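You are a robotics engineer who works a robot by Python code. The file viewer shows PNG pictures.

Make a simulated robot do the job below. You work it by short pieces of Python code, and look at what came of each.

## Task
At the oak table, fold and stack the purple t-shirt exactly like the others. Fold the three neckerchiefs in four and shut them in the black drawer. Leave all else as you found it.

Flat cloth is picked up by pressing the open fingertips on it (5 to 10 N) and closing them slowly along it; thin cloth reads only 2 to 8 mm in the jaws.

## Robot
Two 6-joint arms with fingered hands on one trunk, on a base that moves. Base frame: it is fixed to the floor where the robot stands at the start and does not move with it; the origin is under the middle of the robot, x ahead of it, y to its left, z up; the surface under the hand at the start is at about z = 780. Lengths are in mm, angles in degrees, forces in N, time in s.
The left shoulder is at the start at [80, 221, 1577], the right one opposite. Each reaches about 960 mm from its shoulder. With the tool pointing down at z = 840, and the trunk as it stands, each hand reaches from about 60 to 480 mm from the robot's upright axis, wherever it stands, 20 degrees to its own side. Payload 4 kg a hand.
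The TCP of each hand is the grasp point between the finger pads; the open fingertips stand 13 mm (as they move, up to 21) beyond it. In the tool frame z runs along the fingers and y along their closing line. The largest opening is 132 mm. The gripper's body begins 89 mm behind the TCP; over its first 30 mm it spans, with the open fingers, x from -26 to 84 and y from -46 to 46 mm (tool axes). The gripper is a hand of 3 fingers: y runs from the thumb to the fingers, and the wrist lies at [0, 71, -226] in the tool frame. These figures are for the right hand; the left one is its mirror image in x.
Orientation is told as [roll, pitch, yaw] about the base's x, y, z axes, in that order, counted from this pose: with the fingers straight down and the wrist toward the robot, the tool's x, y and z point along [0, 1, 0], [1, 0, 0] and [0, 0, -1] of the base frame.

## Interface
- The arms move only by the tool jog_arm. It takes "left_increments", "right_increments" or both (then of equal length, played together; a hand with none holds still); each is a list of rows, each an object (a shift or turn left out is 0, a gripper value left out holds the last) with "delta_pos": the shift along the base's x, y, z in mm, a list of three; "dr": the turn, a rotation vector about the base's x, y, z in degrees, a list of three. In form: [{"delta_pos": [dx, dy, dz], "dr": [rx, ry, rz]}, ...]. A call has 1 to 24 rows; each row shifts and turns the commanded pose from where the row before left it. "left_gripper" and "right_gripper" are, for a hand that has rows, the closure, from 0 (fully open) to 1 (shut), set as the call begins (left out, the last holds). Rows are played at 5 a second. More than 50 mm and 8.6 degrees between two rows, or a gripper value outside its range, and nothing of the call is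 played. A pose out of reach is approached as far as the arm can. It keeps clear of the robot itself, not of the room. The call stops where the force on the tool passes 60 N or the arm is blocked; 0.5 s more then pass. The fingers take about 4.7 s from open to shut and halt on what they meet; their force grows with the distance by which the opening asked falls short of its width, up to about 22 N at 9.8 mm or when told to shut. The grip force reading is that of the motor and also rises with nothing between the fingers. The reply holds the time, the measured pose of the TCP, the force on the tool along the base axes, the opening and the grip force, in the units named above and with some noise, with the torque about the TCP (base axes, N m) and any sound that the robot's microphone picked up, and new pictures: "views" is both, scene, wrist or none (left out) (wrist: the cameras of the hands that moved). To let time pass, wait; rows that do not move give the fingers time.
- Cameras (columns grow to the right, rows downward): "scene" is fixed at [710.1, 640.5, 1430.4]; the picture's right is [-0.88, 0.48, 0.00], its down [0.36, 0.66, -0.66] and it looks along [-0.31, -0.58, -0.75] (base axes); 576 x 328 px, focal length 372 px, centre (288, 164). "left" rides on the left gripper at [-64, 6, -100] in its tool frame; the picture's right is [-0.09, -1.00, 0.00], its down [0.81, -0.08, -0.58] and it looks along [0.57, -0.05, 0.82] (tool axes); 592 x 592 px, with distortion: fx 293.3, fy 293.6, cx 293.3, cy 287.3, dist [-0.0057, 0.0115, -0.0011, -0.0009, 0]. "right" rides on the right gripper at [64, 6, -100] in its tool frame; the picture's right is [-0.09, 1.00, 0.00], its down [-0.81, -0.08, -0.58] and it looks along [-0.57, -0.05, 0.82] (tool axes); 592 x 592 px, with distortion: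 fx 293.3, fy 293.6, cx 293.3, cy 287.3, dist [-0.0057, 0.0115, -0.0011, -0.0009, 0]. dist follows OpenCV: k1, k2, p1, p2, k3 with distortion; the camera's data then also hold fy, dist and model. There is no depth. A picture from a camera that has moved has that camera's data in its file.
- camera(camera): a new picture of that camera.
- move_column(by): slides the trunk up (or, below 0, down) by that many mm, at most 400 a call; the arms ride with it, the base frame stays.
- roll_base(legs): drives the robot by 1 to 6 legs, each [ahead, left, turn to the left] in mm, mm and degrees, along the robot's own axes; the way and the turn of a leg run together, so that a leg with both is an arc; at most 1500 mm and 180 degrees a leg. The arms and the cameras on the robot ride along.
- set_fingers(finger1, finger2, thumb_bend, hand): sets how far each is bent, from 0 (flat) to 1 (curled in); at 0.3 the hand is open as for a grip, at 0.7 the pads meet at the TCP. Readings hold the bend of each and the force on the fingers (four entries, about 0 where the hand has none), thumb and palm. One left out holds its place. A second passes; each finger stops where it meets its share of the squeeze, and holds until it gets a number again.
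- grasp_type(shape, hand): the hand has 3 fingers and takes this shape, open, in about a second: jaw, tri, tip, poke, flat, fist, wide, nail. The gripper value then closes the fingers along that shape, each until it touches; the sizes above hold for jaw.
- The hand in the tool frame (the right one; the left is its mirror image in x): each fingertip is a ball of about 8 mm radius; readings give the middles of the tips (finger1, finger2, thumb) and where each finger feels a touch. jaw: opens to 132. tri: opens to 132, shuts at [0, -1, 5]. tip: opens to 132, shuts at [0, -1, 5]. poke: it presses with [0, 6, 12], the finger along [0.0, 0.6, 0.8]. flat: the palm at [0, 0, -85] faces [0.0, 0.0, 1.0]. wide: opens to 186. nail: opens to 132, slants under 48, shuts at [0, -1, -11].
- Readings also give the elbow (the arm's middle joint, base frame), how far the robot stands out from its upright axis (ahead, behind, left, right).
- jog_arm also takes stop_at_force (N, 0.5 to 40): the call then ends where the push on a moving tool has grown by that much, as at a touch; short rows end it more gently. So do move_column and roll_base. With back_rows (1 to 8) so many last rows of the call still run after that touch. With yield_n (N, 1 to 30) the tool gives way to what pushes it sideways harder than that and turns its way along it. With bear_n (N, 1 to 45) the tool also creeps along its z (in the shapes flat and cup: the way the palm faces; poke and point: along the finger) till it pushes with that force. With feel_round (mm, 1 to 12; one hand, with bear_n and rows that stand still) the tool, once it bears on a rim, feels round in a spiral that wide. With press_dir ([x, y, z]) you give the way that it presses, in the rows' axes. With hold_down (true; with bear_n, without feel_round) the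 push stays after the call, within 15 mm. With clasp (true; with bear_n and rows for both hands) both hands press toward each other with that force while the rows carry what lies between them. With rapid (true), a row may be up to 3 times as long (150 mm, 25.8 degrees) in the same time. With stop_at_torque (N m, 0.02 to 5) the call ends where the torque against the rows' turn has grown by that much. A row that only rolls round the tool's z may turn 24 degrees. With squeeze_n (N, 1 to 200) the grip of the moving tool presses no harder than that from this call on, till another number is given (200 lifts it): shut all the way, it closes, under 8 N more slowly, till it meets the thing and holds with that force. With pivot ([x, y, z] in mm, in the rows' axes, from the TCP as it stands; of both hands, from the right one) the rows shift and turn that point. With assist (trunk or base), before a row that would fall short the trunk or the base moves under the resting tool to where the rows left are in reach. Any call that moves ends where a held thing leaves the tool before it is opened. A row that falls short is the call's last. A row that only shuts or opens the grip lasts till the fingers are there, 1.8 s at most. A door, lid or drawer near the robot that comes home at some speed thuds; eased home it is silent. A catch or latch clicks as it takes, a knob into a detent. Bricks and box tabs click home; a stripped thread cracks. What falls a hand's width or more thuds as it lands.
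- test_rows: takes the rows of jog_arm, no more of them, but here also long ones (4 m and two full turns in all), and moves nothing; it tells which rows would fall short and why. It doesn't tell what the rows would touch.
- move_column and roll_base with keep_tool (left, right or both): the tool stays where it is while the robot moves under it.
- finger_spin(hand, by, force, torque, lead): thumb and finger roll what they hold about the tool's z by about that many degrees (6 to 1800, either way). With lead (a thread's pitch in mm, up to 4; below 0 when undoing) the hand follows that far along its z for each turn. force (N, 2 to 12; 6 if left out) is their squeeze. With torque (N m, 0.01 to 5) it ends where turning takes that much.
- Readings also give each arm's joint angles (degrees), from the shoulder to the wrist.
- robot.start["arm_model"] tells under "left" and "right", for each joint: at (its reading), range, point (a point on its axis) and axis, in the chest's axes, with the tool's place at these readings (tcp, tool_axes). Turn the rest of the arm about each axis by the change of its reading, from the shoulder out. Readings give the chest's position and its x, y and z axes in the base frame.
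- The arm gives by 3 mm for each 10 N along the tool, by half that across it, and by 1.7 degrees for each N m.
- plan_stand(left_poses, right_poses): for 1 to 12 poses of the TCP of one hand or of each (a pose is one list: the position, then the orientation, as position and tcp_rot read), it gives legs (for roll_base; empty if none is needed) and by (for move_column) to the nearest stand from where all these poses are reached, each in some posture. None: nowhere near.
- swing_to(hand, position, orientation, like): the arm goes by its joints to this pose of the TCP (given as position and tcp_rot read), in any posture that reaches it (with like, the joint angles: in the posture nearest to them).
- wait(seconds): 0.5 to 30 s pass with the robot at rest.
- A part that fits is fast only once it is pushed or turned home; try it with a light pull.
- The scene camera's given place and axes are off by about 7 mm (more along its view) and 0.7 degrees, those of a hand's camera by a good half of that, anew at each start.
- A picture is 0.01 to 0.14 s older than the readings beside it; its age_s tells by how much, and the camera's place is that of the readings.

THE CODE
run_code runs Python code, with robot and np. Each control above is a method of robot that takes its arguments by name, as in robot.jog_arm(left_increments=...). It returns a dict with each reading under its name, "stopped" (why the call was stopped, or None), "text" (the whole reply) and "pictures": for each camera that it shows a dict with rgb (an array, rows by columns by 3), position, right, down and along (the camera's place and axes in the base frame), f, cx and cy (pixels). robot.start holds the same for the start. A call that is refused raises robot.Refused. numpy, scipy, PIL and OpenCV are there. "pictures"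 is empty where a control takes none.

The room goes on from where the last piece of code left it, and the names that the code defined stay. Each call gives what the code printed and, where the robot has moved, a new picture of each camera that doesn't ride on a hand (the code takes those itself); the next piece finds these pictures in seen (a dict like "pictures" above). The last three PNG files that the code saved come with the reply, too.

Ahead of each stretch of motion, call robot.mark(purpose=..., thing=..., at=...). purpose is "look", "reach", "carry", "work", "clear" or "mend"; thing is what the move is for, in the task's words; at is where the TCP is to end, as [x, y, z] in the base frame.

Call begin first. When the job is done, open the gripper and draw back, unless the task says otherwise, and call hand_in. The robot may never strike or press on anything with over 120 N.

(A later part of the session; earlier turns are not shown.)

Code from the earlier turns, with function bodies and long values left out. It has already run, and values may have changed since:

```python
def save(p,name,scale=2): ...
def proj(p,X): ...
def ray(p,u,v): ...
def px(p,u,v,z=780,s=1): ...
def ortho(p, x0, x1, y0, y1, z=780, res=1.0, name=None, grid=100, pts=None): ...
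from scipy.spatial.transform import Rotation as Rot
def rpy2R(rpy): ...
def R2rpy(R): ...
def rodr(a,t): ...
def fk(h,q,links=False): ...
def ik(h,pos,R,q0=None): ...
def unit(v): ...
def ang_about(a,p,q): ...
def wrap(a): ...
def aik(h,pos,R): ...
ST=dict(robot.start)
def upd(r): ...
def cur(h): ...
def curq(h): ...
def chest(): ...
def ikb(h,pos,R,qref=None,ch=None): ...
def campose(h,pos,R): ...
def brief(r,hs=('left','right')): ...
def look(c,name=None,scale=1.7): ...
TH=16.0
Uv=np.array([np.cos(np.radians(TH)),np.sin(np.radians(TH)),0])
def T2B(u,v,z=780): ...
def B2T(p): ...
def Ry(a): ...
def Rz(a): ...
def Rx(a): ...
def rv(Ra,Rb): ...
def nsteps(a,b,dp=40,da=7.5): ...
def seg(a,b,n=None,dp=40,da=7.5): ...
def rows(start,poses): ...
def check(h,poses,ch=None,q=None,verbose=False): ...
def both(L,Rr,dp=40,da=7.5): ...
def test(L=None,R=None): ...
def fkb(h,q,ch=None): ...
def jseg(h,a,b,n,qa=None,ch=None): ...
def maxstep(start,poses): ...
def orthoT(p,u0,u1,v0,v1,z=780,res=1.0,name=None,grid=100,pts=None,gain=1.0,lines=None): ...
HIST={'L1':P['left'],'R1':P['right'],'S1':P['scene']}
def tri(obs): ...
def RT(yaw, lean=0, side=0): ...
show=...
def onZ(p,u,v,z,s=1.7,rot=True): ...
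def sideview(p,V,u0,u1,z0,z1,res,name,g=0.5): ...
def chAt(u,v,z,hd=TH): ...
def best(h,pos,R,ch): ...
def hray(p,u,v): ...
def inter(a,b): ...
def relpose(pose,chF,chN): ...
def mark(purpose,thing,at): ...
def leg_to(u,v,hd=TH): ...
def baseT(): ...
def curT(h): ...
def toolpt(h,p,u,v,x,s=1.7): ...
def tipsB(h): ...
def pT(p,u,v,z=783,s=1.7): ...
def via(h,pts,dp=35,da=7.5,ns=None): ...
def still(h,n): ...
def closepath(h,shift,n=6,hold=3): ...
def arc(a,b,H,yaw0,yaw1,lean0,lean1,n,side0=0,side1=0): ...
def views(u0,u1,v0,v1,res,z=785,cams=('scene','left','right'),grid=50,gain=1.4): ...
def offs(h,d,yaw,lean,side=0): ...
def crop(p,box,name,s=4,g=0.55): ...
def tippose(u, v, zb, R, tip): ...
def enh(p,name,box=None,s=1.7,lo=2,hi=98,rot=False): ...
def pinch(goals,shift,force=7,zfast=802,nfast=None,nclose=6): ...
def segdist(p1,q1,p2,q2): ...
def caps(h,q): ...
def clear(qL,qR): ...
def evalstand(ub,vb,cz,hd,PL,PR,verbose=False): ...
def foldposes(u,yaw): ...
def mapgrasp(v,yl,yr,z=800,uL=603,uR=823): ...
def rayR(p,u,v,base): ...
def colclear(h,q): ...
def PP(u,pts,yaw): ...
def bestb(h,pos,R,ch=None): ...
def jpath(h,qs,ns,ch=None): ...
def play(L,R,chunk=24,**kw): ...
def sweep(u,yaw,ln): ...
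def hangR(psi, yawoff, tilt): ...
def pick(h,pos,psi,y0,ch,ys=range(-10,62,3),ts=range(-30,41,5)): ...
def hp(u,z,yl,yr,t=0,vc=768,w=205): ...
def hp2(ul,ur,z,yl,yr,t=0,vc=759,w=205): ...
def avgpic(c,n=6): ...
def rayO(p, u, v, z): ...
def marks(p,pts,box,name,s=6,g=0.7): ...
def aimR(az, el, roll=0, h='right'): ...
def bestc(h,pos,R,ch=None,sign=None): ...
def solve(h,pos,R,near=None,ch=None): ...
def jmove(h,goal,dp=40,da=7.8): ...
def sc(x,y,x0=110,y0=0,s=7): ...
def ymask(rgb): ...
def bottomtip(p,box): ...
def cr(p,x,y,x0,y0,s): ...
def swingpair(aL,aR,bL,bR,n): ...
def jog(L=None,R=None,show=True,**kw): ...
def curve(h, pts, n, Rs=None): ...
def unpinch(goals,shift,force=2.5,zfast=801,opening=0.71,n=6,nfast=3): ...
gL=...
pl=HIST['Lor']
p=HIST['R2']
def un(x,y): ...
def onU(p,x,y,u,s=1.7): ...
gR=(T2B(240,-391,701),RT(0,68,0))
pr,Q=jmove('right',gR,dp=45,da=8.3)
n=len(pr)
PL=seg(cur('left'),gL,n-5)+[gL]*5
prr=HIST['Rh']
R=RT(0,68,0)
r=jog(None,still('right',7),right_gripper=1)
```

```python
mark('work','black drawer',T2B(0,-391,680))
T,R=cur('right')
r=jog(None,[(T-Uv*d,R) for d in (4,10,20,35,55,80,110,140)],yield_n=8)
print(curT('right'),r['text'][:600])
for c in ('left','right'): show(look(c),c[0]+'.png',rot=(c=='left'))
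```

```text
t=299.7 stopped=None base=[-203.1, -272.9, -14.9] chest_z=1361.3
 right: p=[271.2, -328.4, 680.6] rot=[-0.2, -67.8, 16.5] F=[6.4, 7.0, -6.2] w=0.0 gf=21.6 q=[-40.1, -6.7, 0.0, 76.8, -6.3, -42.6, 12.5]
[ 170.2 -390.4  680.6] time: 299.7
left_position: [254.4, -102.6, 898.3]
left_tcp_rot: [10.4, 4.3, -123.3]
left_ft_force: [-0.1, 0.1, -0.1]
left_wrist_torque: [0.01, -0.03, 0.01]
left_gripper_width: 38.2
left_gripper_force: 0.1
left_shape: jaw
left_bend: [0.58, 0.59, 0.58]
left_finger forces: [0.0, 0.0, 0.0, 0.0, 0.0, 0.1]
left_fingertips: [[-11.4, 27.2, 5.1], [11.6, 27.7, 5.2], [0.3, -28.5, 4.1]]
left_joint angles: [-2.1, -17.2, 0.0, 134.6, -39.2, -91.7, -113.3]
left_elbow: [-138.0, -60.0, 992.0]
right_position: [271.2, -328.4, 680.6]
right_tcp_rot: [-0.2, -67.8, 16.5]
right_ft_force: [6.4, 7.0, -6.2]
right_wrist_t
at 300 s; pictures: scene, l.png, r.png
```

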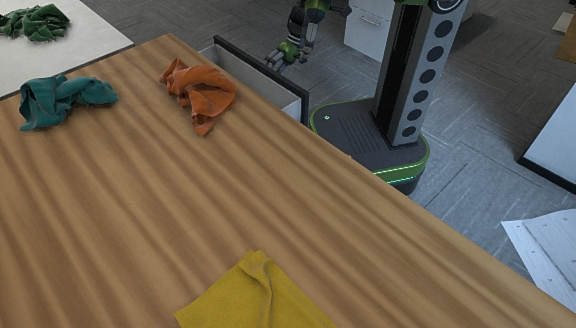

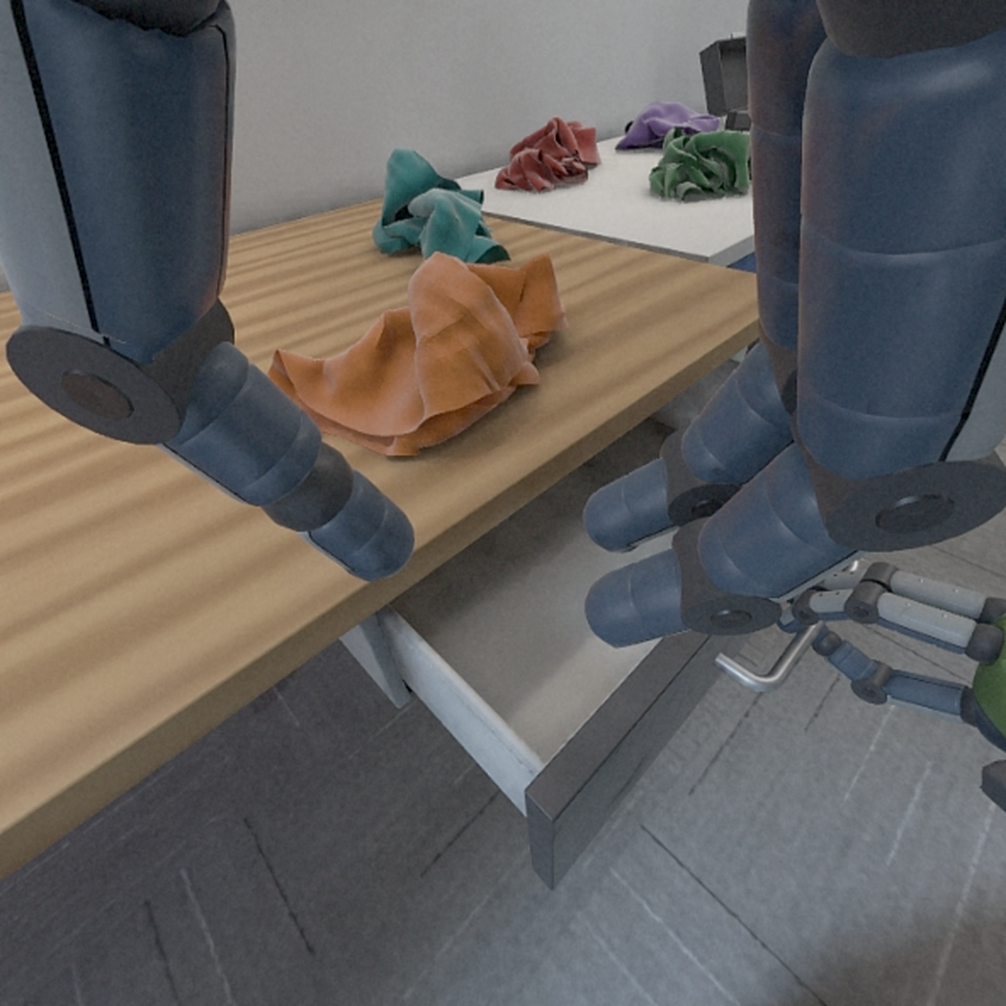

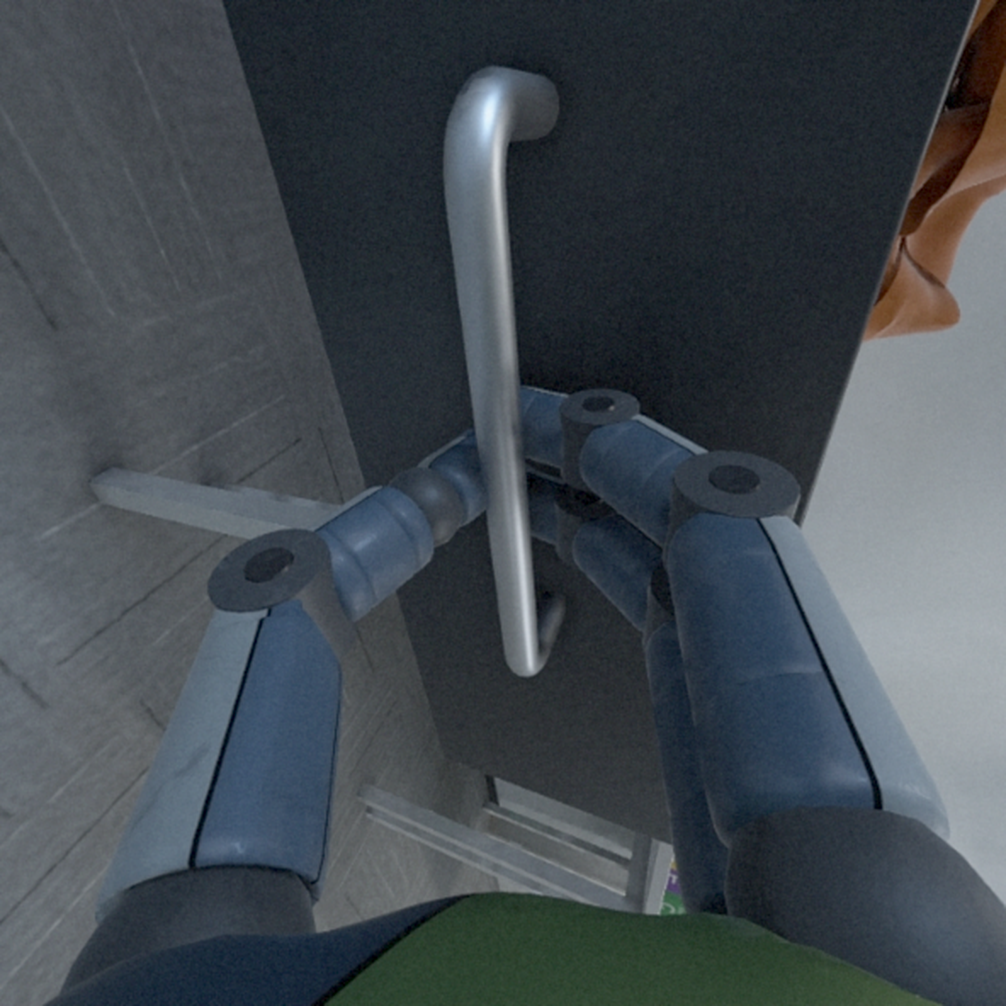

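```python
T,R=cur('right')
r=jog(None,[(T-Uv*d,R) for d in (15,35,55,72,84)],yield_n=8)
T,R=cur('right')
PRr=[(T-Uv*d,R) for d in range(15,166,15)]
print(check('right',PRr))
r=jog(None,PRr,yield_n=8,stop_at_force=14)
print(curT('right'))
for c in ('left','scene'): show(look(c),c[0]+'.png',rot=(c=='left'))
```

```text
t=301.2 stopped=None base=[-203.0, -272.9, -14.9] chest_z=1361.3
 right: p=[190.8, -350.9, 680.7] rot=[-0.4, -67.9, 16.7] F=[7.0, 10.4, -8.1] w=0.0 gf=22.3 q=[-43.7, -18.5, 0.0, 86.7, -9.1, -41.2, 17.8]
(np.float64(28.1), np.float64(9.0), array([-73., -38.,  96., -29., -41.,  61.]))
t=308.4 stopped=None base=[-203.0, -273.0, -14.9] chest_z=1361.3
 right: p=[31.5, -394.5, 680.7] rot=[-0.2, -68.1, 16.0] F=[8.9, 6.6, -5.6] w=0.0 gf=21.8 q=[-77.4, -37.7, 0.0, 96.2, -30.6, -42.6, 66.5]
[ -78.5 -387.9  680.7]
at 308 s; pictures: scene, l.png, s.png
```

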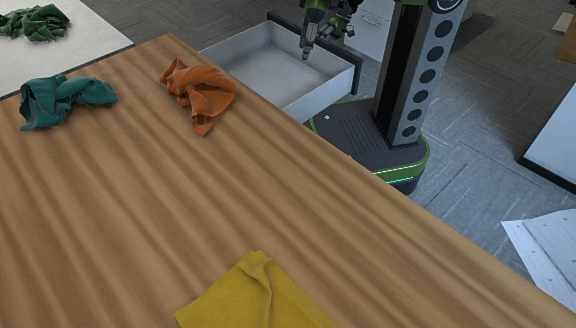

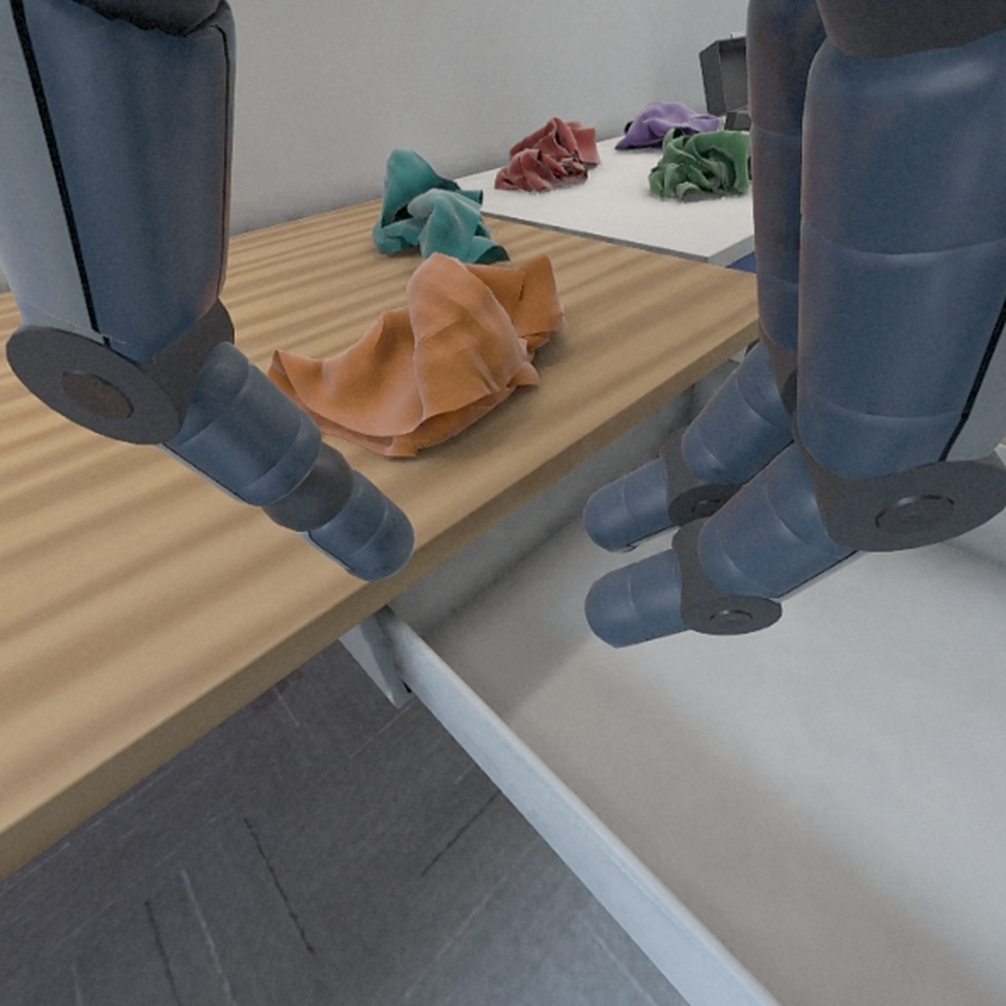

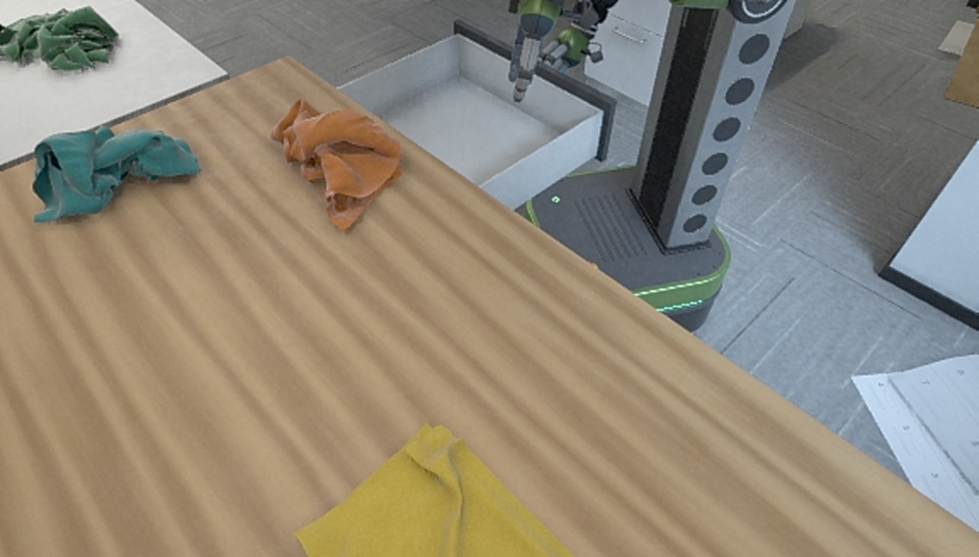

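```python
ps=avgpic('scene',8); HIST['Sd']=ps; crop(ps,(190,0,380,140),'s.png',5,0.8)
pl=avgpic('left',6); HIST['Ld']=pl
print('left wall top outer/inner');
for z in (720,730,740):
    print(z,[pT(pl,*un(x,y),z).tolist() for x,y in [(500,722),(700,935),(490,735),(690,945)]])
for z in (620,630,640):
    print(z,'back floor line',[pT(pl,*un(x,y),z).tolist() for x,y in [(440,620),(560,530)]],'right floor line',[pT(pl,*un(x,y),z).tolist() for x,y in [(950,545),(1000,570)]])
for z in (620,630,640): print(z,'scene floor corner FR',pT(ps,462,76,z),'front floor line',pT(ps,556,132,z))
for z in (720,730,740): print(z,'scene top corner FR',pT(ps,456,37,z),'FL',pT(ps,600,112,z))
for z in (745,750): print(z,'front panel top',pT(ps,455,22,z),pT(ps,615,100,z))
```

```text
left wall top outer/inner
720 [[248.4, -182.6, 720.0], [129.4, -180.2, 720.0], [247.2, -174.2, 720.0], [130.6, -174.7, 720.0]]
730 [[244.8, -180.1, 730.0], [130.3, -177.8, 730.0], [243.6, -172.0, 730.0], [131.4, -172.5, 730.0]]
740 [[241.2, -177.6, 740.0], [131.2, -175.4, 740.0], [240.1, -169.8, 740.0], [132.3, -170.3, 740.0]]
620 back floor line [[387.0, -232.6, 620.0], [383.0, -385.0, 620.0]] right floor line [[108.2, -613.5, 620.0], [70.7, -608.2, 620.0]]
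630 back floor line [[380.6, -229.4, 630.0], [376.7, -377.6, 630.0]] right floor line [[109.4, -599.8, 630.0], [73.0, -594.7, 630.0]]
640 back floor line [[374.1, -226.2, 640.0], [370.4, -370.3, 640.0]] right floor line [[110.6, -586.1, 640.0], [75.2, -581.2, 640.0]]
620 scene floor corner FR [ -39.5 -586.9  620. ] front floor line [ -32.1 -283.8  620. ]
630 scene floor corner FR [ -28.5 -574.5  630. ] front floor line [ -21.1 -275.1  630. ]
640 scene floor corner FR [ -17.4 -562.1  640. ] front floor line [ -10.1 -266.5  640. ]
720 scene top corner FR [ -29.2 -590.7  720. ] FL [ -31.6 -180.1  720. ]
730 scene top corner FR [ -16.7 -576.4  730. ] FL [ -19.1 -171.6  730. ]
740 scene top corner FR [  -4.2 -562.2  740. ] FL [  -6.5 -163.2  740. ]
745 front panel top [ -41.6 -606.   745. ] [ -51.8 -163.9  745. ]
750 front panel top [ -35.1 -598.6  750. ] [ -45.2 -159.6  750. ]
at 308 s; pictures: s.png
```

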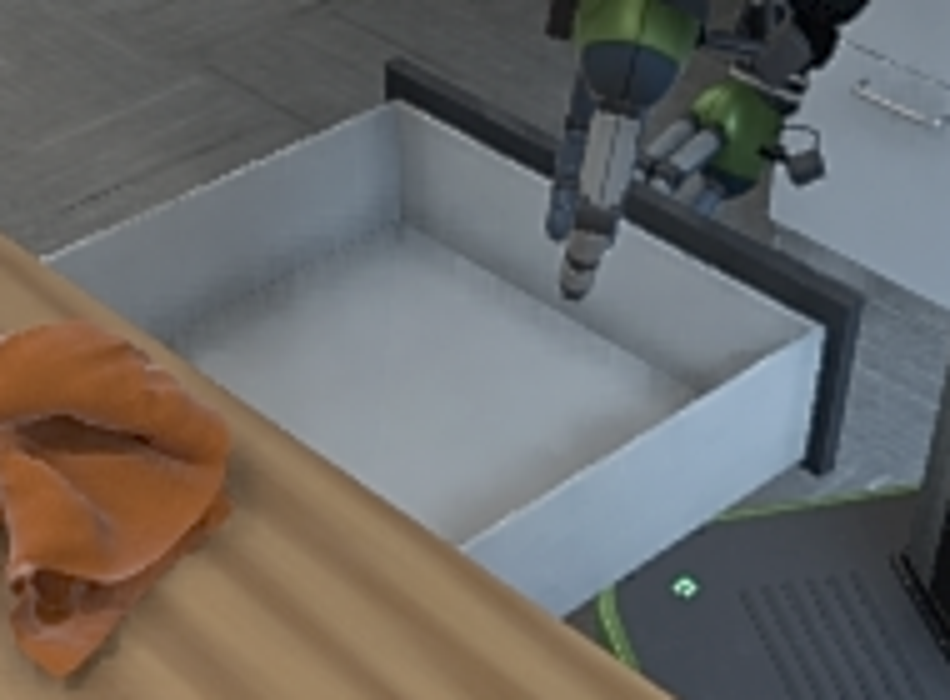

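```python
b0,h0=baseT()
for nm,(x,y) in {'FR':(632,190),'FL':(666,251),'RL':(712,244)}.items():
    q=pT(ps,x,y,225); print(nm,np.round((Rz(-(h0-TH))@np.r_[q[:2]-b0,0])[:2]))
print(ST['stands out'])
COL=np.array([[-70,121],[-70,-121],[-215,-121],[-215,121]],float)
def colpts(u,v,hd):
    c=np.array([COL[i]+(COL[(i+1)%4]-COL[i])*t for i in range(4) for t in np.linspace(0,1,6)])
    return c@Rz(hd)[:2,:2].T+np.array([u,v])
def boxdist(Pn,u0,u1,v0,v1):
    du=np.maximum(np.maximum(u0-Pn[:,0],Pn[:,0]-u1),0); dv=np.maximum(np.maximum(v0-Pn[:,1],Pn[:,1]-v1),0); return np.hypot(du,dv).min()
def room(u,v,hd):
    c=colpts(u,v,hd)
    return round(min(boxdist(c,-90,400,-630,-158),boxdist(c,329,1100,-1500,1030),np.hypot(u+458,v-447)-290 if v<447 else u+280-290))
res=[]
PLs=[(T2B(664,322,z),RT(-90,0,0)) for z in (795,900)]; PRs=[(T2B(833,322,z),RT(-90,0,0)) for z in (795,900)]
for cz in (1360,1420,1480):
  for hd in (10,20,30,40,50):
    for ub in (220,260,300,340):
      for vb in (40,80,120,160):
        rm=room(ub,vb,hd)
        if rm<30: continue
        e=evalstand(ub,vb,cz,hd,PLs,PRs)
        if e[0]>0: res.append((e,cz,hd,ub,vb,rm))
res.sort(key=lambda t:-min(t[0][0],t[0][1]+5))
for cz in (1360,1420,1480):
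    for r_ in [x for x in res if x[1]==cz][:8]: print(r_)
```

```text
FR [ -81. -143.]
FL [-76. 106.]
RL [-205.  111.]
[420.0, 290.0, 350.0, 490.0]
((3, -40, 15), 1360, 40, 220, 120, 47)
((7, -47, 16), 1360, 50, 220, 120, 36)
((1, -50, 15), 1360, 40, 220, 160, 85)
((5, -59, 17), 1360, 50, 220, 160, 61)
((7, -2, 22), 1420, 10, 340, 40, 37)
((2, -7, 19), 1420, 10, 340, 80, 37)
((7, -8, 28), 1420, 10, 300, 40, 42)
((3, -12, 19), 1420, 20, 300, 80, 51)
((3, -14, 22), 1420, 10, 300, 80, 77)
((5, -19, 21), 1420, 20, 260, 80, 51)
((4, -20, 29), 1420, 10, 260, 80, 82)
((6, -25, 26), 1420, 20, 220, 80, 51)
((10, -7, 29), 1480, 10, 340, 80, 37)
((11, -13, 26), 1480, 20, 300, 80, 51)
((5, -15, 24), 1480, 10, 340, 120, 37)
((12, -18, 35), 1480, 20, 260, 80, 51)
((7, -20, 23), 1480, 20, 300, 120, 53)
((6, -21, 29), 1480, 10, 300, 120, 77)
((9, -26, 27), 1480, 20, 260, 120, 91)
((2, -29, 25), 1480, 10, 300, 160, 77)
at 308 s; pictures: none, as the robot has not moved
```

```python
def cleardet(qL,qR):
    a=caps('left',qL);b=caps('right',qR)
    return sorted([(round(segdist(x[0],x[1],y[0],y[1])-x[2]-y[2]),i,j) for i,x in enumerate(a) for j,y in enumerate(b)])[:3]
print([(np.round(x[0]).tolist(),np.round(x[1]).tolist(),x[2]) for x in caps('left',curq('left'))])
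for (ub,vb,hd,cz) in [(300,80,20,1480),(340,40,10,1480),(340,30,5,1480),(360,20,0,1480),(280,120,35,1480),(230,130,50,1480)]:
    ch=chAt(ub,vb,cz,TH+hd); print('stand',ub,vb,hd,cz,'room',room(ub,vb,hd))
    for yl,yr,ll,lr in [(-90,-90,0,0),(-102,-78,0,0),(-102,-78,4,-4),(-110,-75,4,-4),(-102,-78,12,0)]:
        qL,mL=best('left',T2B(664,322,795),RT(yl,ll,0),ch); qR,mR=best('right',T2B(833,322,795),RT(yr,lr,0),ch)
        print('  ',yl,yr,ll,lr,round(mL),round(mR),cleardet(qL,qR),np.round(qL),np.round(qR))
```

```text
[([76.0, 220.0, 0.0], [2.0, 223.0, -369.0], 55), ([2.0, 223.0, -369.0], [323.0, 211.0, -245.0], 52), ([323.0, 211.0, -245.0], [323.0, 211.0, -245.0], 75), ([323.0, 211.0, -245.0], [368.0, 280.0, -353.0], 48), ([368.0, 280.0, -353.0], [386.0, 281.0, -441.0], 42), ([302.0, 297.0, -371.0], [302.0, 297.0, -371.0], 25)]
stand 300 80 20 1480 room 51
   -90 -90 0 0 25 43 [(-2, 2, 1), (19, 2, 2), (21, 1, 1)] [-30.  -0.  82. -39. -90. -77.] [-22.  27.  45.  39. -49. 113.]
   -102 -78 0 0 32 37 [(21, 2, 1), (44, 1, 1), (48, 2, 2)] [-30.  -3.  85. -40. -83. -86.] [-22.  30.  39.  43. -56.  99.]
   -102 -78 4 -4 35 29 [(46, 2, 1), (69, 1, 1), (73, 3, 1)] [-31.  -5.  87. -41. -80. -83.] [-20.  35.  31.  46. -57.  97.]
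   -110 -75 4 -4 40 27 [(59, 2, 1), (82, 1, 1), (86, 3, 1)] [-31.  -6.  88. -42. -75. -89.] [-20.  36.  29.  47. -58.  93.]
   -102 -78 12 0 40 37 [(59, 2, 1), (82, 1, 1), (86, 3, 1)] [-32.  -9.  90. -44. -75. -76.] [-22.  30.  39.  43. -56.  99.]
stand 340 40 10 1480 room 37
   -90 -90 0 0 28 -99 [(314, 1, 0), (316, 1, 1), (317, 2, 1)] [-14. -13.  95. -40. -87. -81.] [0. 0. 0. 0. 0. 0.]
   -102 -78 0 0 36 -99 [(313, 2, 1), (314, 2, 0), (315, 1, 0)] [-14. -16.  97. -41. -79. -90.] [0. 0. 0. 0. 0. 0.]
   -102 -78 4 -4 40 -99 [(308, 2, 1), (309, 2, 0), (314, 1, 0)] [-15. -18.  99. -42. -75. -87.] [0. 0. 0. 0. 0. 0.]
   -110 -75 4 -4 46 -99 [(307, 2, 1), (309, 2, 0), (316, 1, 0)] [-14. -19.  99. -42. -69. -93.] [0. 0. 0. 0. 0. 0.]
   -102 -78 12 0 44 -99 [(299, 2, 1), (302, 2, 0), (314, 1, 1)] [-15. -22. 100. -45. -68. -79.] [0. 0. 0. 0. 0. 0.]
stand 340 30 5 1480 room 48
   -90 -90 0 0 31 -99 [(329, 1, 0), (331, 1, 1), (332, 0, 0)] [ -7. -16.  98. -40. -84. -83.] [0. 0. 0. 0. 0. 0.]
   -102 -78 0 0 39 -99 [(330, 1, 0), (331, 1, 1), (332, 0, 0)] [ -6. -19.  99. -41. -76. -92.] [0. 0. 0. 0. 0. 0.]
   -102 -78 4 -4 42 -99 [(330, 1, 0), (331, 1, 1), (332, 0, 0)] [ -6. -21. 101. -42. -73. -89.] [0. 0. 0. 0. 0. 0.]
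   -110 -75 4 -4 44 -99 [(331, 1, 0), (332, 0, 0), (333, 1, 1)] [ -6. -22. 102. -41. -67. -95.] [0. 0. 0. 0. 0. 0.]
   -102 -78 12 0 41 -99 [(325, 2, 1), (328, 2, 0), (330, 1, 0)] [ -7. -25. 102. -45. -65. -81.] [0. 0. 0. 0. 0. 0.]
stand 360 20 0 1480 room 39
   -90 -90 0 0 34 -99 [(331, 0, 0), (336, 1, 0), (339, 1, 1)] [  2. -22. 102. -41. -81. -85.] [0. 0. 0. 0. 0. 0.]
   -102 -78 0 0 42 -99 [(331, 0, 0), (337, 1, 0), (339, 1, 1)] [  3. -24. 103. -41. -72. -94.] [0. 0. 0. 0. 0. 0.]
   -102 -78 4 -4 39 -99 [(331, 0, 0), (337, 1, 0), (339, 1, 1)] [  3. -27. 104. -42. -68. -91.] [0. 0. 0. 0. 0. 0.]
   -110 -75 4 -4 38 -99 [(331, 0, 0), (337, 1, 0), (339, 1, 1)] [  4. -28. 105. -41. -62. -98.] [0. 0. 0. 0. 0. 0.]
   -102 -78 12 0 35 -99 [(331, 0, 0), (337, 1, 0), (339, 1, 1)] [  4. -31. 106. -45. -60. -83.] [0. 0. 0. 0. 0. 0.]
stand 280 120 35 1480 room 37
   -90 -90 0 0 26 56 [(-19, 2, 1), (4, 1, 1), (8, 3, 1)] [-47.  14.  65. -39. -89. -73.] [ -1.  12.  67.  37. -59. 112.]
   -102 -78 0 0 33 49 [(-2, 2, 1), (21, 1, 1), (25, 3, 1)] [-48.  11.  68. -40. -82. -83.] [ -0.  15.  63.  40. -66. 100.]
   -102 -78 4 -4 35 46 [(17, 2, 1), (40, 1, 1), (44, 3, 1)] [-48.   9.  71. -42. -80. -80.] [  1.  17.  60.  42. -69. 101.]
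   -110 -75 4 -4 40 45 [(27, 2, 1), (50, 1, 1), (54, 3, 1)] [-48.   7.  73. -42. -75. -86.] [  1.  18.  58.  43. -70.  98.]
   -102 -78 12 0 40 49 [(31, 2, 1), (54, 1, 1), (58, 3, 1)] [-49.   4.  76. -45. -75. -74.] [ -0.  15.  63.  40. -66. 100.]
stand 230 130 50 1480 room 46
   -90 -90 0 0 -99 50 [(332, 0, 0), (374, 1, 0), (377, 0, 1)] [0. 0. 0. 0. 0. 0.] [ 22.  10.  70.  39. -65. 105.]
   -102 -78 0 0 29 43 [(-23, 2, 1), (0, 1, 1), (4, 3, 1)] [-59.  35.  31. -43. -70. -76.] [ 23.  12.  67.  41. -72.  94.]
   -102 -78 4 -4 37 40 [(-7, 2, 1), (16, 1, 1), (20, 3, 1)] [-59.  30.  39. -44. -70. -76.] [ 24.  15.  63.  42. -75.  95.]
   -110 -75 4 -4 42 38 [(2, 2, 1), (25, 1, 1), (29, 3, 1)] [-59.  28.  44. -44. -66. -83.] [ 24.  16.  62.  42. -77.  92.]
   -102 -78 12 0 47 43 [(5, 2, 1), (28, 1, 1), (32, 3, 1)] [-60.  23.  50. -46. -67. -71.] [ 23.  12.  67.  41. -72.  94.]
at 308 s; pictures: none, as the robot has not moved
```

```python
RLp=RT(-100,3,0); RRp=RT(-80,-3,0)
chF=chAt(300,80,1480,TH+20); chN=chest()
gL=relpose((T2B(660,322,930),RLp),chF,chN); gR=relpose((T2B(835,322,930),RRp),chF,chN)
print(np.round(B2T(gL[0])),np.round(B2T(gR[0])))
T,R=cur('right')
back=[(T,R)]*2+[(T-R[:,2]*d,R) for d in (6,18,32)]
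q1,m1=ikb('right',*back[-1],curq('right')); print(q1,m1)
w1=(T2B(-105,-395,800),RT(-30,45,0))
qa,ma=solve('right',*w1); qb,mb=solve('right',*gR); print(np.round(qa),ma,np.round(qb),mb)
def jp(h,q0,qs,ns):
    out=[];Q=[]
    for q,n in zip(qs,ns):
        for i in range(1,n+1): Q.append(q0+(q-q0)*i/n)
        q0=q
    return Q
def legpath(start,legs,n=12):
    u,v,hd=start; out=[]
    for a,l,t in legs:
        for i in range(1,n+1):
            s=i/n; d=Rz(hd+t*s/2)@np.array([a*s,l*s,0])*np.sinc(t*s/360); out.append((u+d[0],v+d[1],hd+t*s))
        u,v,hd=out[-1]
    return out
def legs_to(wps):
    (u,v),hd=baseT(); hd-=TH; legs=[]
    for u2,v2,h2 in wps:
        th=h2-hd; a=Rz(-hd-th/2)@np.array([u2-u,v2-v,0])/np.sinc(th/360); legs.append([float(round(a[0],1)),float(round(a[1],1)),float(round(th,1))]); u,v,hd=u2,v2,h2
    return legs
def drivecheck(wps):
    legs=legs_to(wps); (u,v),hd=baseT(); pp=legpath((u,v,hd-TH),legs)
    return legs,[room(*p) for p in pp]
print(drivecheck([(-120,90,-5),(300,80,20)]))
print(drivecheck([(300,80,20)]))
```

```text
[ 143. -336.  812.] [ 254. -472.  812.]
[-96.8970947  -40.68688424  99.41904302 -33.27115055 -51.70180177
  85.55163237] 10.102905301552596
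[-36. -46. 130.  19. -75.  24.] 16.569006720461743 [-21.  25.  71.  36. -77. 120.] 37.52543470087653
(h, qs, ns, ch=None)
([[51.9, 330.6, 25.9], [418.4, -65.3, 25.0]], [201, 199, 197, 194, 188, 183, 176, 167, 160, 160, 164, 173, 142, 118, 106, 97, 86, 74, 65, 59, 55, 52, 50, 51])
([[558.4, 350.2, 50.9]], [163, 122, 78, 38, 0, 0, 0, 0, 0, 0, 21, 51])
at 308 s; pictures: none, as the robot has not moved
```

```python
mark('clear','black drawer',back[-1][0])
r=jog(None,[(T,R)]*4+[(T-R[:,2]*d,R) for d in (6,18,32)],right_gripper=0.78)
assert not r['stopped']
mark('reach','yellow neckerchief',T2B(835,322,795))
r=upd(robot.move_column(by=120)); print(r['stopped'],chest()[0],curT('right'))
chN=chest()
gL=relpose((T2B(660,322,930),RLp),chF,chN); gR=relpose((T2B(835,322,930),RRp),chF,chN)
pr,Q=jmove('right',gR,dp=45,da=8.3); n=len(pr); pl_=seg(cur('left'),gL,n)
print(n,[np.round(B2T(p[0])).astype(int).tolist() for p in pr[::2]])
print(evalstand(*baseT()[0],chest()[0][2],baseT()[1]-TH,pl_,pr))
```

```text
t=312.6 stopped=None base=[-203.0, -273.0, -14.9] chest_z=1361.3
 right: p=[-0.9, -406.4, 693.7] rot=[-0.2, -68.1, 16.0] F=[-2.9, 0.8, -3.3] w=28.8 gf=0.0 q=[-102.6, -41.2, 0.0, 99.8, -33.5, -54.3, 90.8]
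None [-199.6 -275.4 1481.2] [-113.2 -389.8  813. ]
21 [[-110, -385, 804], [-96, -375, 787], [-77, -364, 774], [-52, -353, 768], [-19, -344, 768], [20, -340, 775], [66, -344, 790], [115, -358, 813], [164, -383, 845], [212, -421, 885], [253, -472, 933]]
(11, -46, 217)
at 314 s; pictures: scene
```

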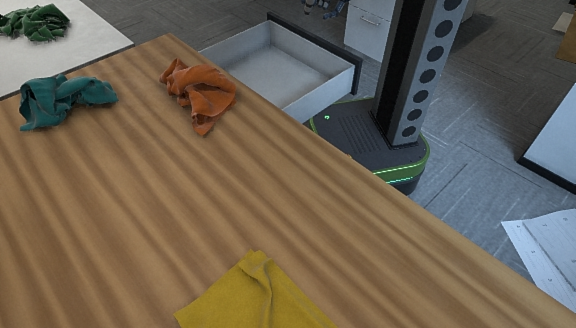

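```python
def pairinfo(PL,PR,ch=None):
    qL=curq('left');qR=curq('right'); cl=[];mg=[];jm=0
    for a,b in zip(PL,PR):
        q1,m1=ikb('left',*a,qL,ch); q2,m2=ikb('right',*b,qR,ch)
        if q1 is None or q2 is None: return 'unreach',len(cl)
        jm=max(jm,np.abs(q1-qL).max(),np.abs(q2-qR).max()); qL,qR=q1,q2
        cl.append(round(min(clear(qL,qR),colclear('left',qL),colclear('right',qR)))); mg.append(round(min(m1,m2)))
    return dict(clear=min(cl),at=int(np.argmin(cl)),margin=min(mg),jump=round(jm),qL=np.round(qL).astype(int).tolist(),qR=np.round(qR).astype(int).tolist(),step=np.round(np.maximum(maxstep(cur('left'),PL),maxstep(cur('right'),PR)),1).tolist())
n=20
pr=curve('right',[(-20,-450,890),(120,-490,925),B2T(gR[0])],n,[RT(-25,50,0),RT(-75,22,0),gR[1]])
pl_=[cur('left')]*8+seg(cur('left'),gL,n-8)
print(pairinfo(pl_,pr)); test(pl_,pr)
```

```text
{'clear': 19, 'at': 19, 'margin': 12, 'jump': 31, 'qL': [-31, -6, 110, -41, -100, -97], 'qR': [-21, 25, 71, 36, -77, 120], 'step': [21.3, 9.5]}
every row is in reach
left fingertips at the last pose, as now bent (base frame): [[202.0, -295.0, 927.0], [219.0, -312.0, 928.0], [249.0, -264.0, 929.0]]
right fingertips at the last pose, as now bent (base frame): [[374.0, -409.0, 928.0], [352.0, -399.0, 929.0], [382.0, -363.0, 930.0]]
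at 314 s; pictures: scene
```

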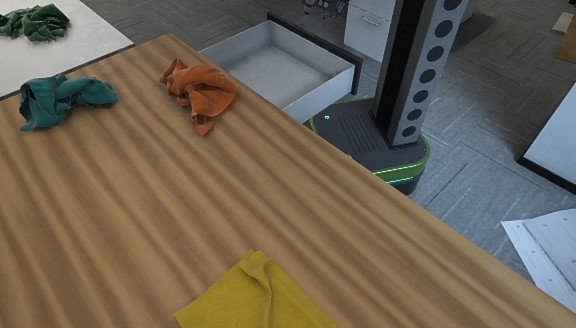

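```python
n=24
pr=curve('right',[(0,-440,870),(130,-485,920),B2T(gR[0])],n,[RT(-25,50,0),RT(-70,25,0),gR[1]])
pl_=[cur('left')]*10+seg(cur('left'),gL,n-10)
info=pairinfo(pl_,pr); print(info); assert info['clear']>10 and info['step'][1]<8.5
r=jog(pl_,pr,right_gripper=0.71)
assert not r['stopped']
legs,rm=drivecheck([(-90,85,-3),(295,85,20)]); print(legs,min(rm)); assert min(rm)>35
r=upd(robot.roll_base(legs=legs)); print(r['stopped'],baseT(),curT('left'),curT('right'))
views(580,920,60,580,0.5,z=785,cams=('scene','left','right'))
```

```text
{'clear': 19, 'at': 23, 'margin': 13, 'jump': 26, 'qL': [-31, -6, 110, -41, -100, -97], 'qR': [-21, 25, 71, 36, -77, 120], 'step': [17.5, 9.1]}
Traceback (most recent call last):
  File "code136", line 4, in <module>
    info=pairinfo(pl_,pr); print(info); assert info['clear']>10 and info['step'][1]<8.5
                                               ^^^^^^^^^^^^^^^^^^^^^^^^^^^^^^^^^^^^^^^^
AssertionError
at 314 s; pictures: none, as the robot has not moved
```

```python
def curve2(h,poses,n=None,dp=38,da=7.6,start=None):
    # smooth path through poses [(tablepos,R)], spaced by distance and turn
    from scipy.interpolate import CubicSpline, PchipInterpolator
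    from scipy.spatial.transform import Slerp
    s0=start if start is not None else (curT(h),cur(h)[1])
    Pn=np.array([s0[0]]+[np.array(p,float) for p,_ in poses]); Rs=[s0[1]]+[R for _,R in poses]
    w=[max(np.linalg.norm(Pn[i+1]-Pn[i])/dp,np.linalg.norm(rv(Rs[i],Rs[i+1]))/da,0.2) for i in range(len(poses))]
    s=np.r_[0,np.cumsum(w)]; n=n or int(np.ceil(s[-1])); s/=s[-1]
    cs=PchipInterpolator(s,Pn); sl=Slerp(s,Rot.from_matrix(Rs))
    return [(T2B(*cs(i/n)),sl(min(1,i/n)).as_matrix()) for i in range(1,n+1)]
pr=curve2('right',[((0,-440,870),RT(-25,50,0)),((130,-485,920),RT(-70,25,0)),(B2T(gR[0]),gR[1])]); n=len(pr)
pl_=[cur('left')]*8+seg(cur('left'),gL,n-8)
info=pairinfo(pl_,pr); print(n,info); assert info['clear']>10 and info['step'][1]<8.5
r=play(pl_,pr,right_gripper=0.71)
assert not r['stopped']
legs,rm=drivecheck([(-90,85,-3),(295,85,20)]); print(legs,min(rm)); assert min(rm)>35
r=upd(robot.roll_base(legs=legs)); print(r['stopped'],baseT(),curT('left'),curT('right'))
views(580,920,60,580,0.5,z=785,cams=('scene','left','right'))
```

```text
20 {'clear': 19, 'at': 19, 'margin': 13, 'jump': 52, 'qL': [-31, -6, 110, -41, -100, -97], 'qR': [-21, 25, 71, 36, -77, 120], 'step': [36.7, 7.4]}
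t=320.1 stopped=None base=[-203.0, -273.0, -14.9] chest_z=1480.9
 left: p=[229.8, -283.7, 932.3] rot=[2.8, 0.5, -135.0] F=[0.5, 0.2, 0.1] w=38.2 gf=0.1 q=[-31.4, -5.9, 0.0, 111.3, -41.4, -100.2, -97.3]
 right: p=[373.5, -383.3, 932.8] rot=[-3.0, 0.3, -114.9] F=[0.1, -1.2, -0.8] w=38.5 gf=0.0 q=[-20.9, 24.4, 0.0, 72.5, 36.0, -78.2, 120.3]
[[88.2, 334.1, 27.9], [383.3, -57.3, 23.0]] 55
None (array([304.,  80.]), 34.9) [660.8 310.4 933.1] [835.9 307.6 934.2]
at 325 s; pictures: scene, o_scene.png, o_left.png, o_right.png
```

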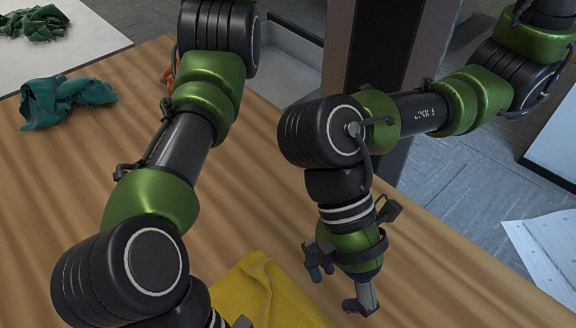

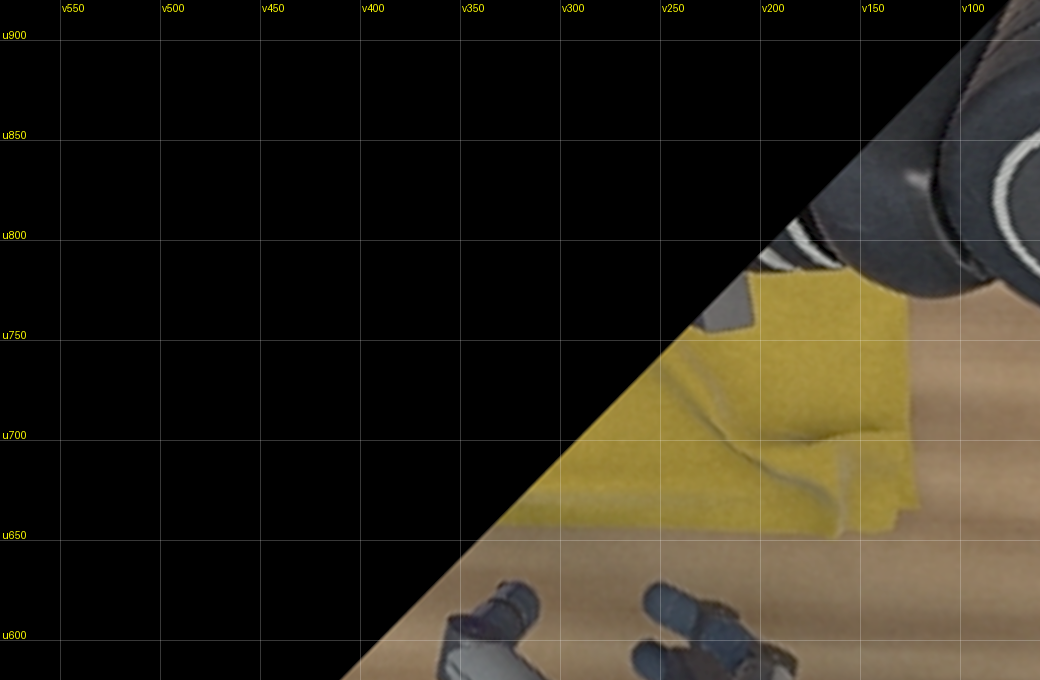

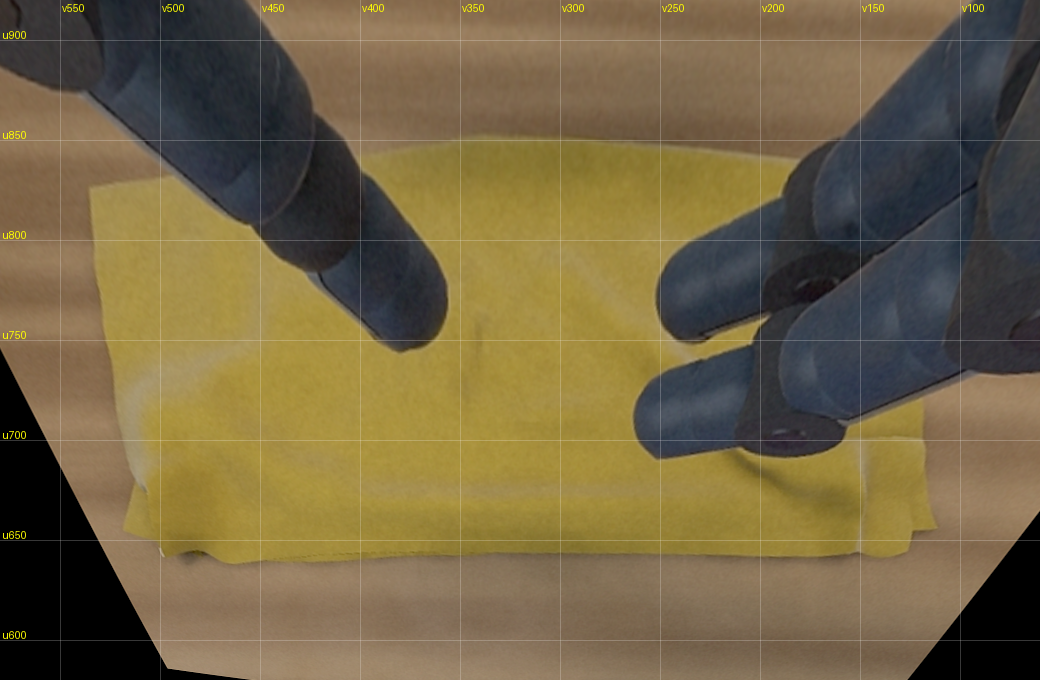

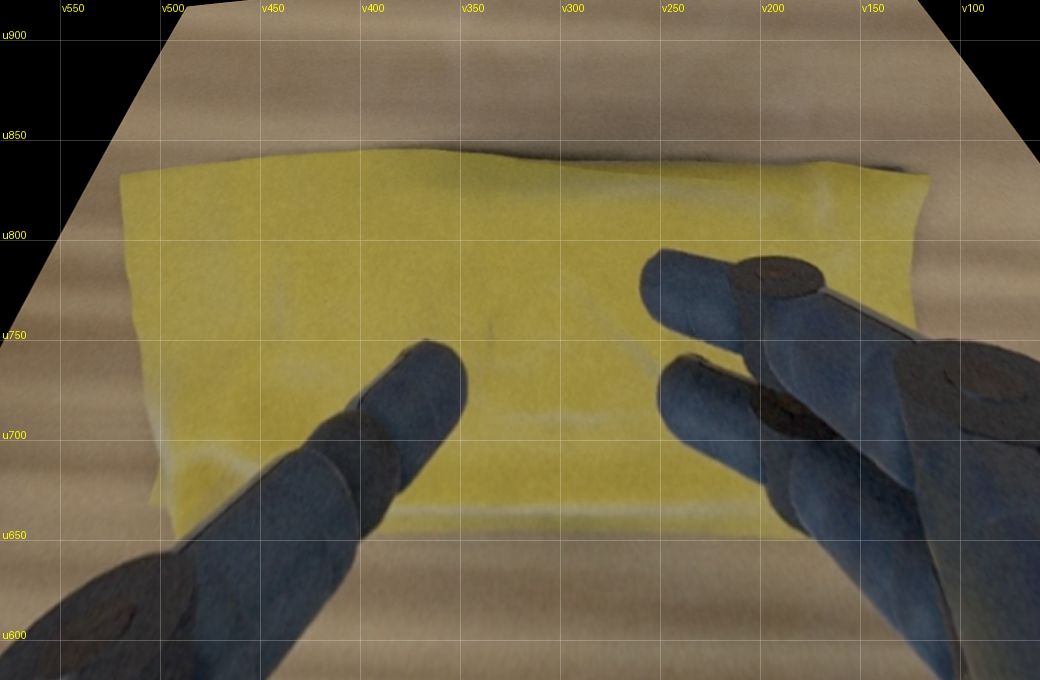

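```python
RLp=RT(-100,3.5,0); RRp=RT(-78,-3.5,0)
G={'left':(663,314,RLp),'right':(826,320,RRp)}
PLs=seg(cur('left'),(T2B(663,314,797),RLp),6); PRs=seg(cur('right'),(T2B(826,320,797),RRp),6)
print(pairinfo(PLs,PRs)); test(PLs,PRs)
mark('reach','yellow neckerchief',T2B(826,320,796))
r=pinch(G,{'left':0,'right':0},force=9,zfast=803,nfast=6)
for c in ('left','right'): show(look(c),c[0]+'.png',rot=(c=='left'))
```

```text
{'clear': 17, 'at': 0, 'margin': 18, 'jump': 11, 'qL': [-31, -5, 87, -41, -83, -82], 'qR': [-22, 35, 31, 46, -56, 97], 'step': [23.0, 0.5]}
every row is in reach
left fingertips at the last pose, as now bent (base frame): [[544.0, 457.0, 790.0], [568.0, 460.0, 792.0], [550.0, 513.0, 792.0]]
right fingertips at the last pose, as now bent (base frame): [[730.0, 518.0, 790.0], [709.0, 507.0, 791.0], [694.0, 561.0, 792.0]]
left pressed [664.3 313.7 794.8] [-1.5, -1.2, 11.2]
right pressed [829.  320.3 795.1] [-0.4, -2.1, 7.7]
t=333.1 stopped=None base=[270.3, 160.6, 34.9] chest_z=1481.0
 left: p=[554.0, 485.3, 795.1] rot=[3.5, 0.8, -84.1] F=[1.6, -0.6, 10.6] w=0.0 gf=21.9 q=[-30.9, -4.7, 0.0, 86.8, -41.3, -82.5, -81.2]
 right: p=[708.6, 537.3, 795.0] rot=[-3.6, 0.9, -61.9] F=[-0.5, -1.6, 8.1] w=4.3 gf=21.7 q=[-22.0, 34.8, 0.0, 30.9, 46.1, -55.8, 96.7]
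at 333 s; pictures: scene, l.png, r.png
```

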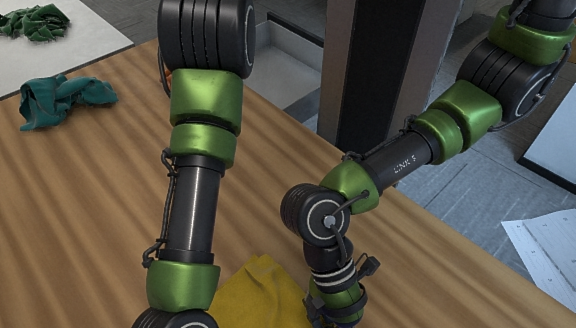

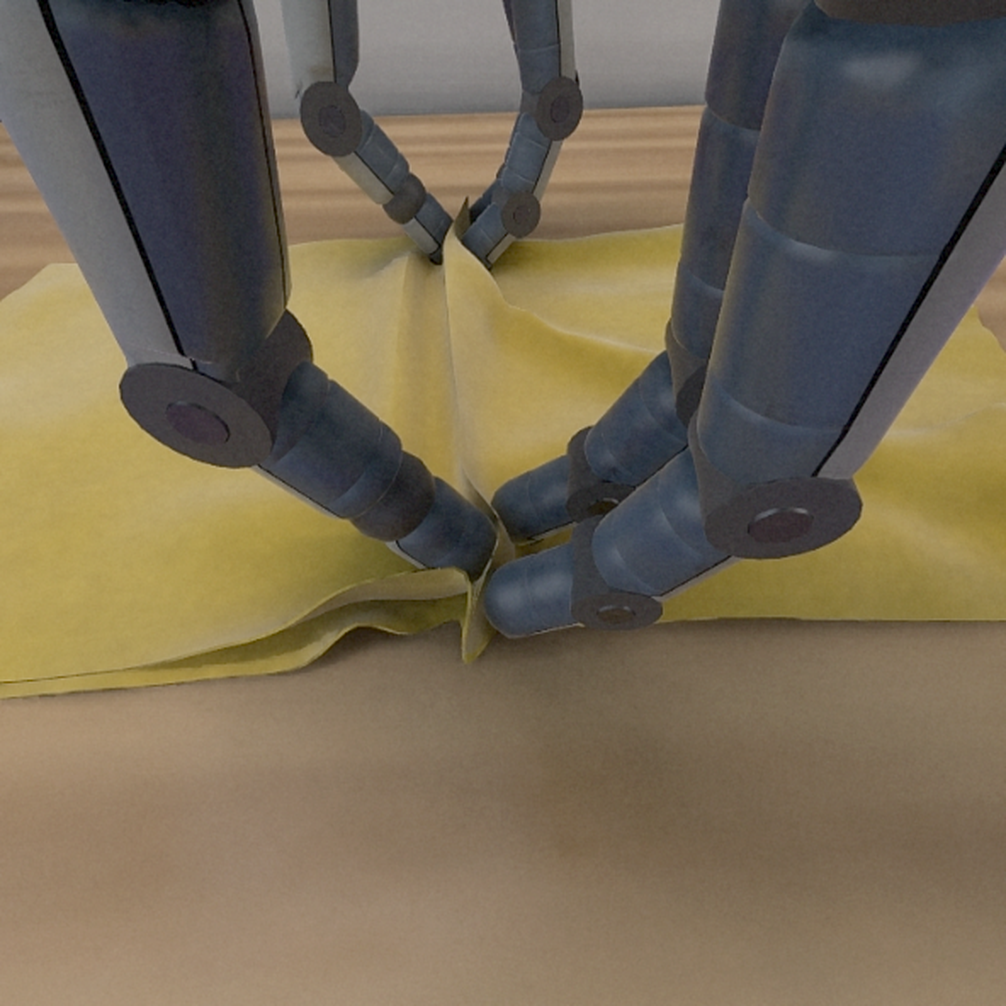

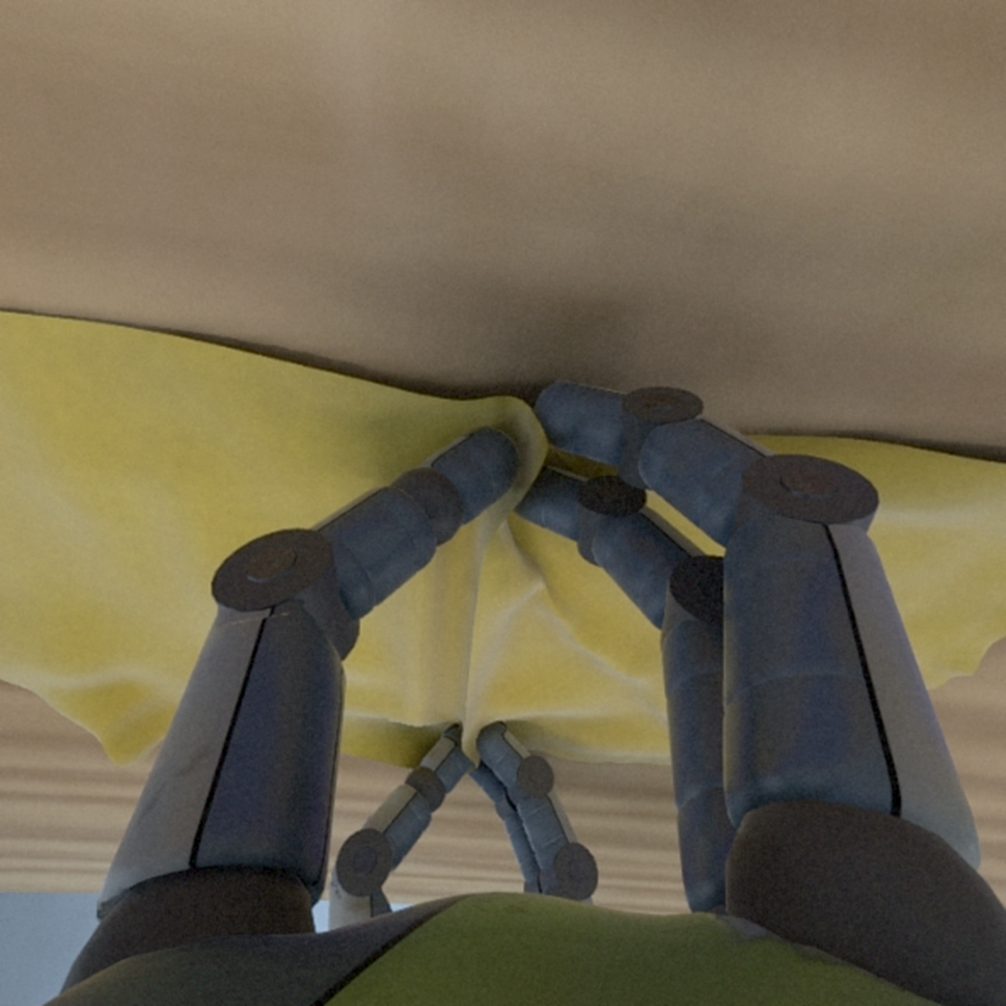

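```python
a,b=curT('left'),curT('right'); print(a,b)
for zt,RL_,RR_ in [(1015,RT(-108,12,0),RT(-82,3,0)),(1015,RT(-112,10,5),RT(-82,0,5)),(1015,RT(-112,15,0),RT(-85,5,0))]:
    PLs=seg(cur('left'),(T2B(a[0]+15,a[1],zt),RL_),10); PRs=seg(cur('right'),(T2B(b[0]+15,b[1],zt),RR_),10)
    print(pairinfo(PLs,PRs))
```

```text
[666.3 313.8 795.1] [829.2 321.2 795. ]
{'clear': 18, 'at': 4, 'margin': 17, 'jump': 9, 'qL': [-31, -6, 124, -43, -98, -106], 'qR': [-23, 26, 84, 31, -84, 127], 'step': [22.1, 1.2]}
{'clear': 18, 'at': 3, 'margin': 18, 'jump': 9, 'qL': [-34, -6, 122, -47, -97, -110], 'qR': [-21, 25, 84, 37, -83, 125], 'step': [22.1, 1.5]}
{'clear': 21, 'at': 3, 'margin': 21, 'jump': 10, 'qL': [-31, -9, 126, -42, -92, -106], 'qR': [-24, 24, 86, 28, -82, 129], 'step': [22.1, 1.6]}
at 333 s; pictures: none, as the robot has not moved
```

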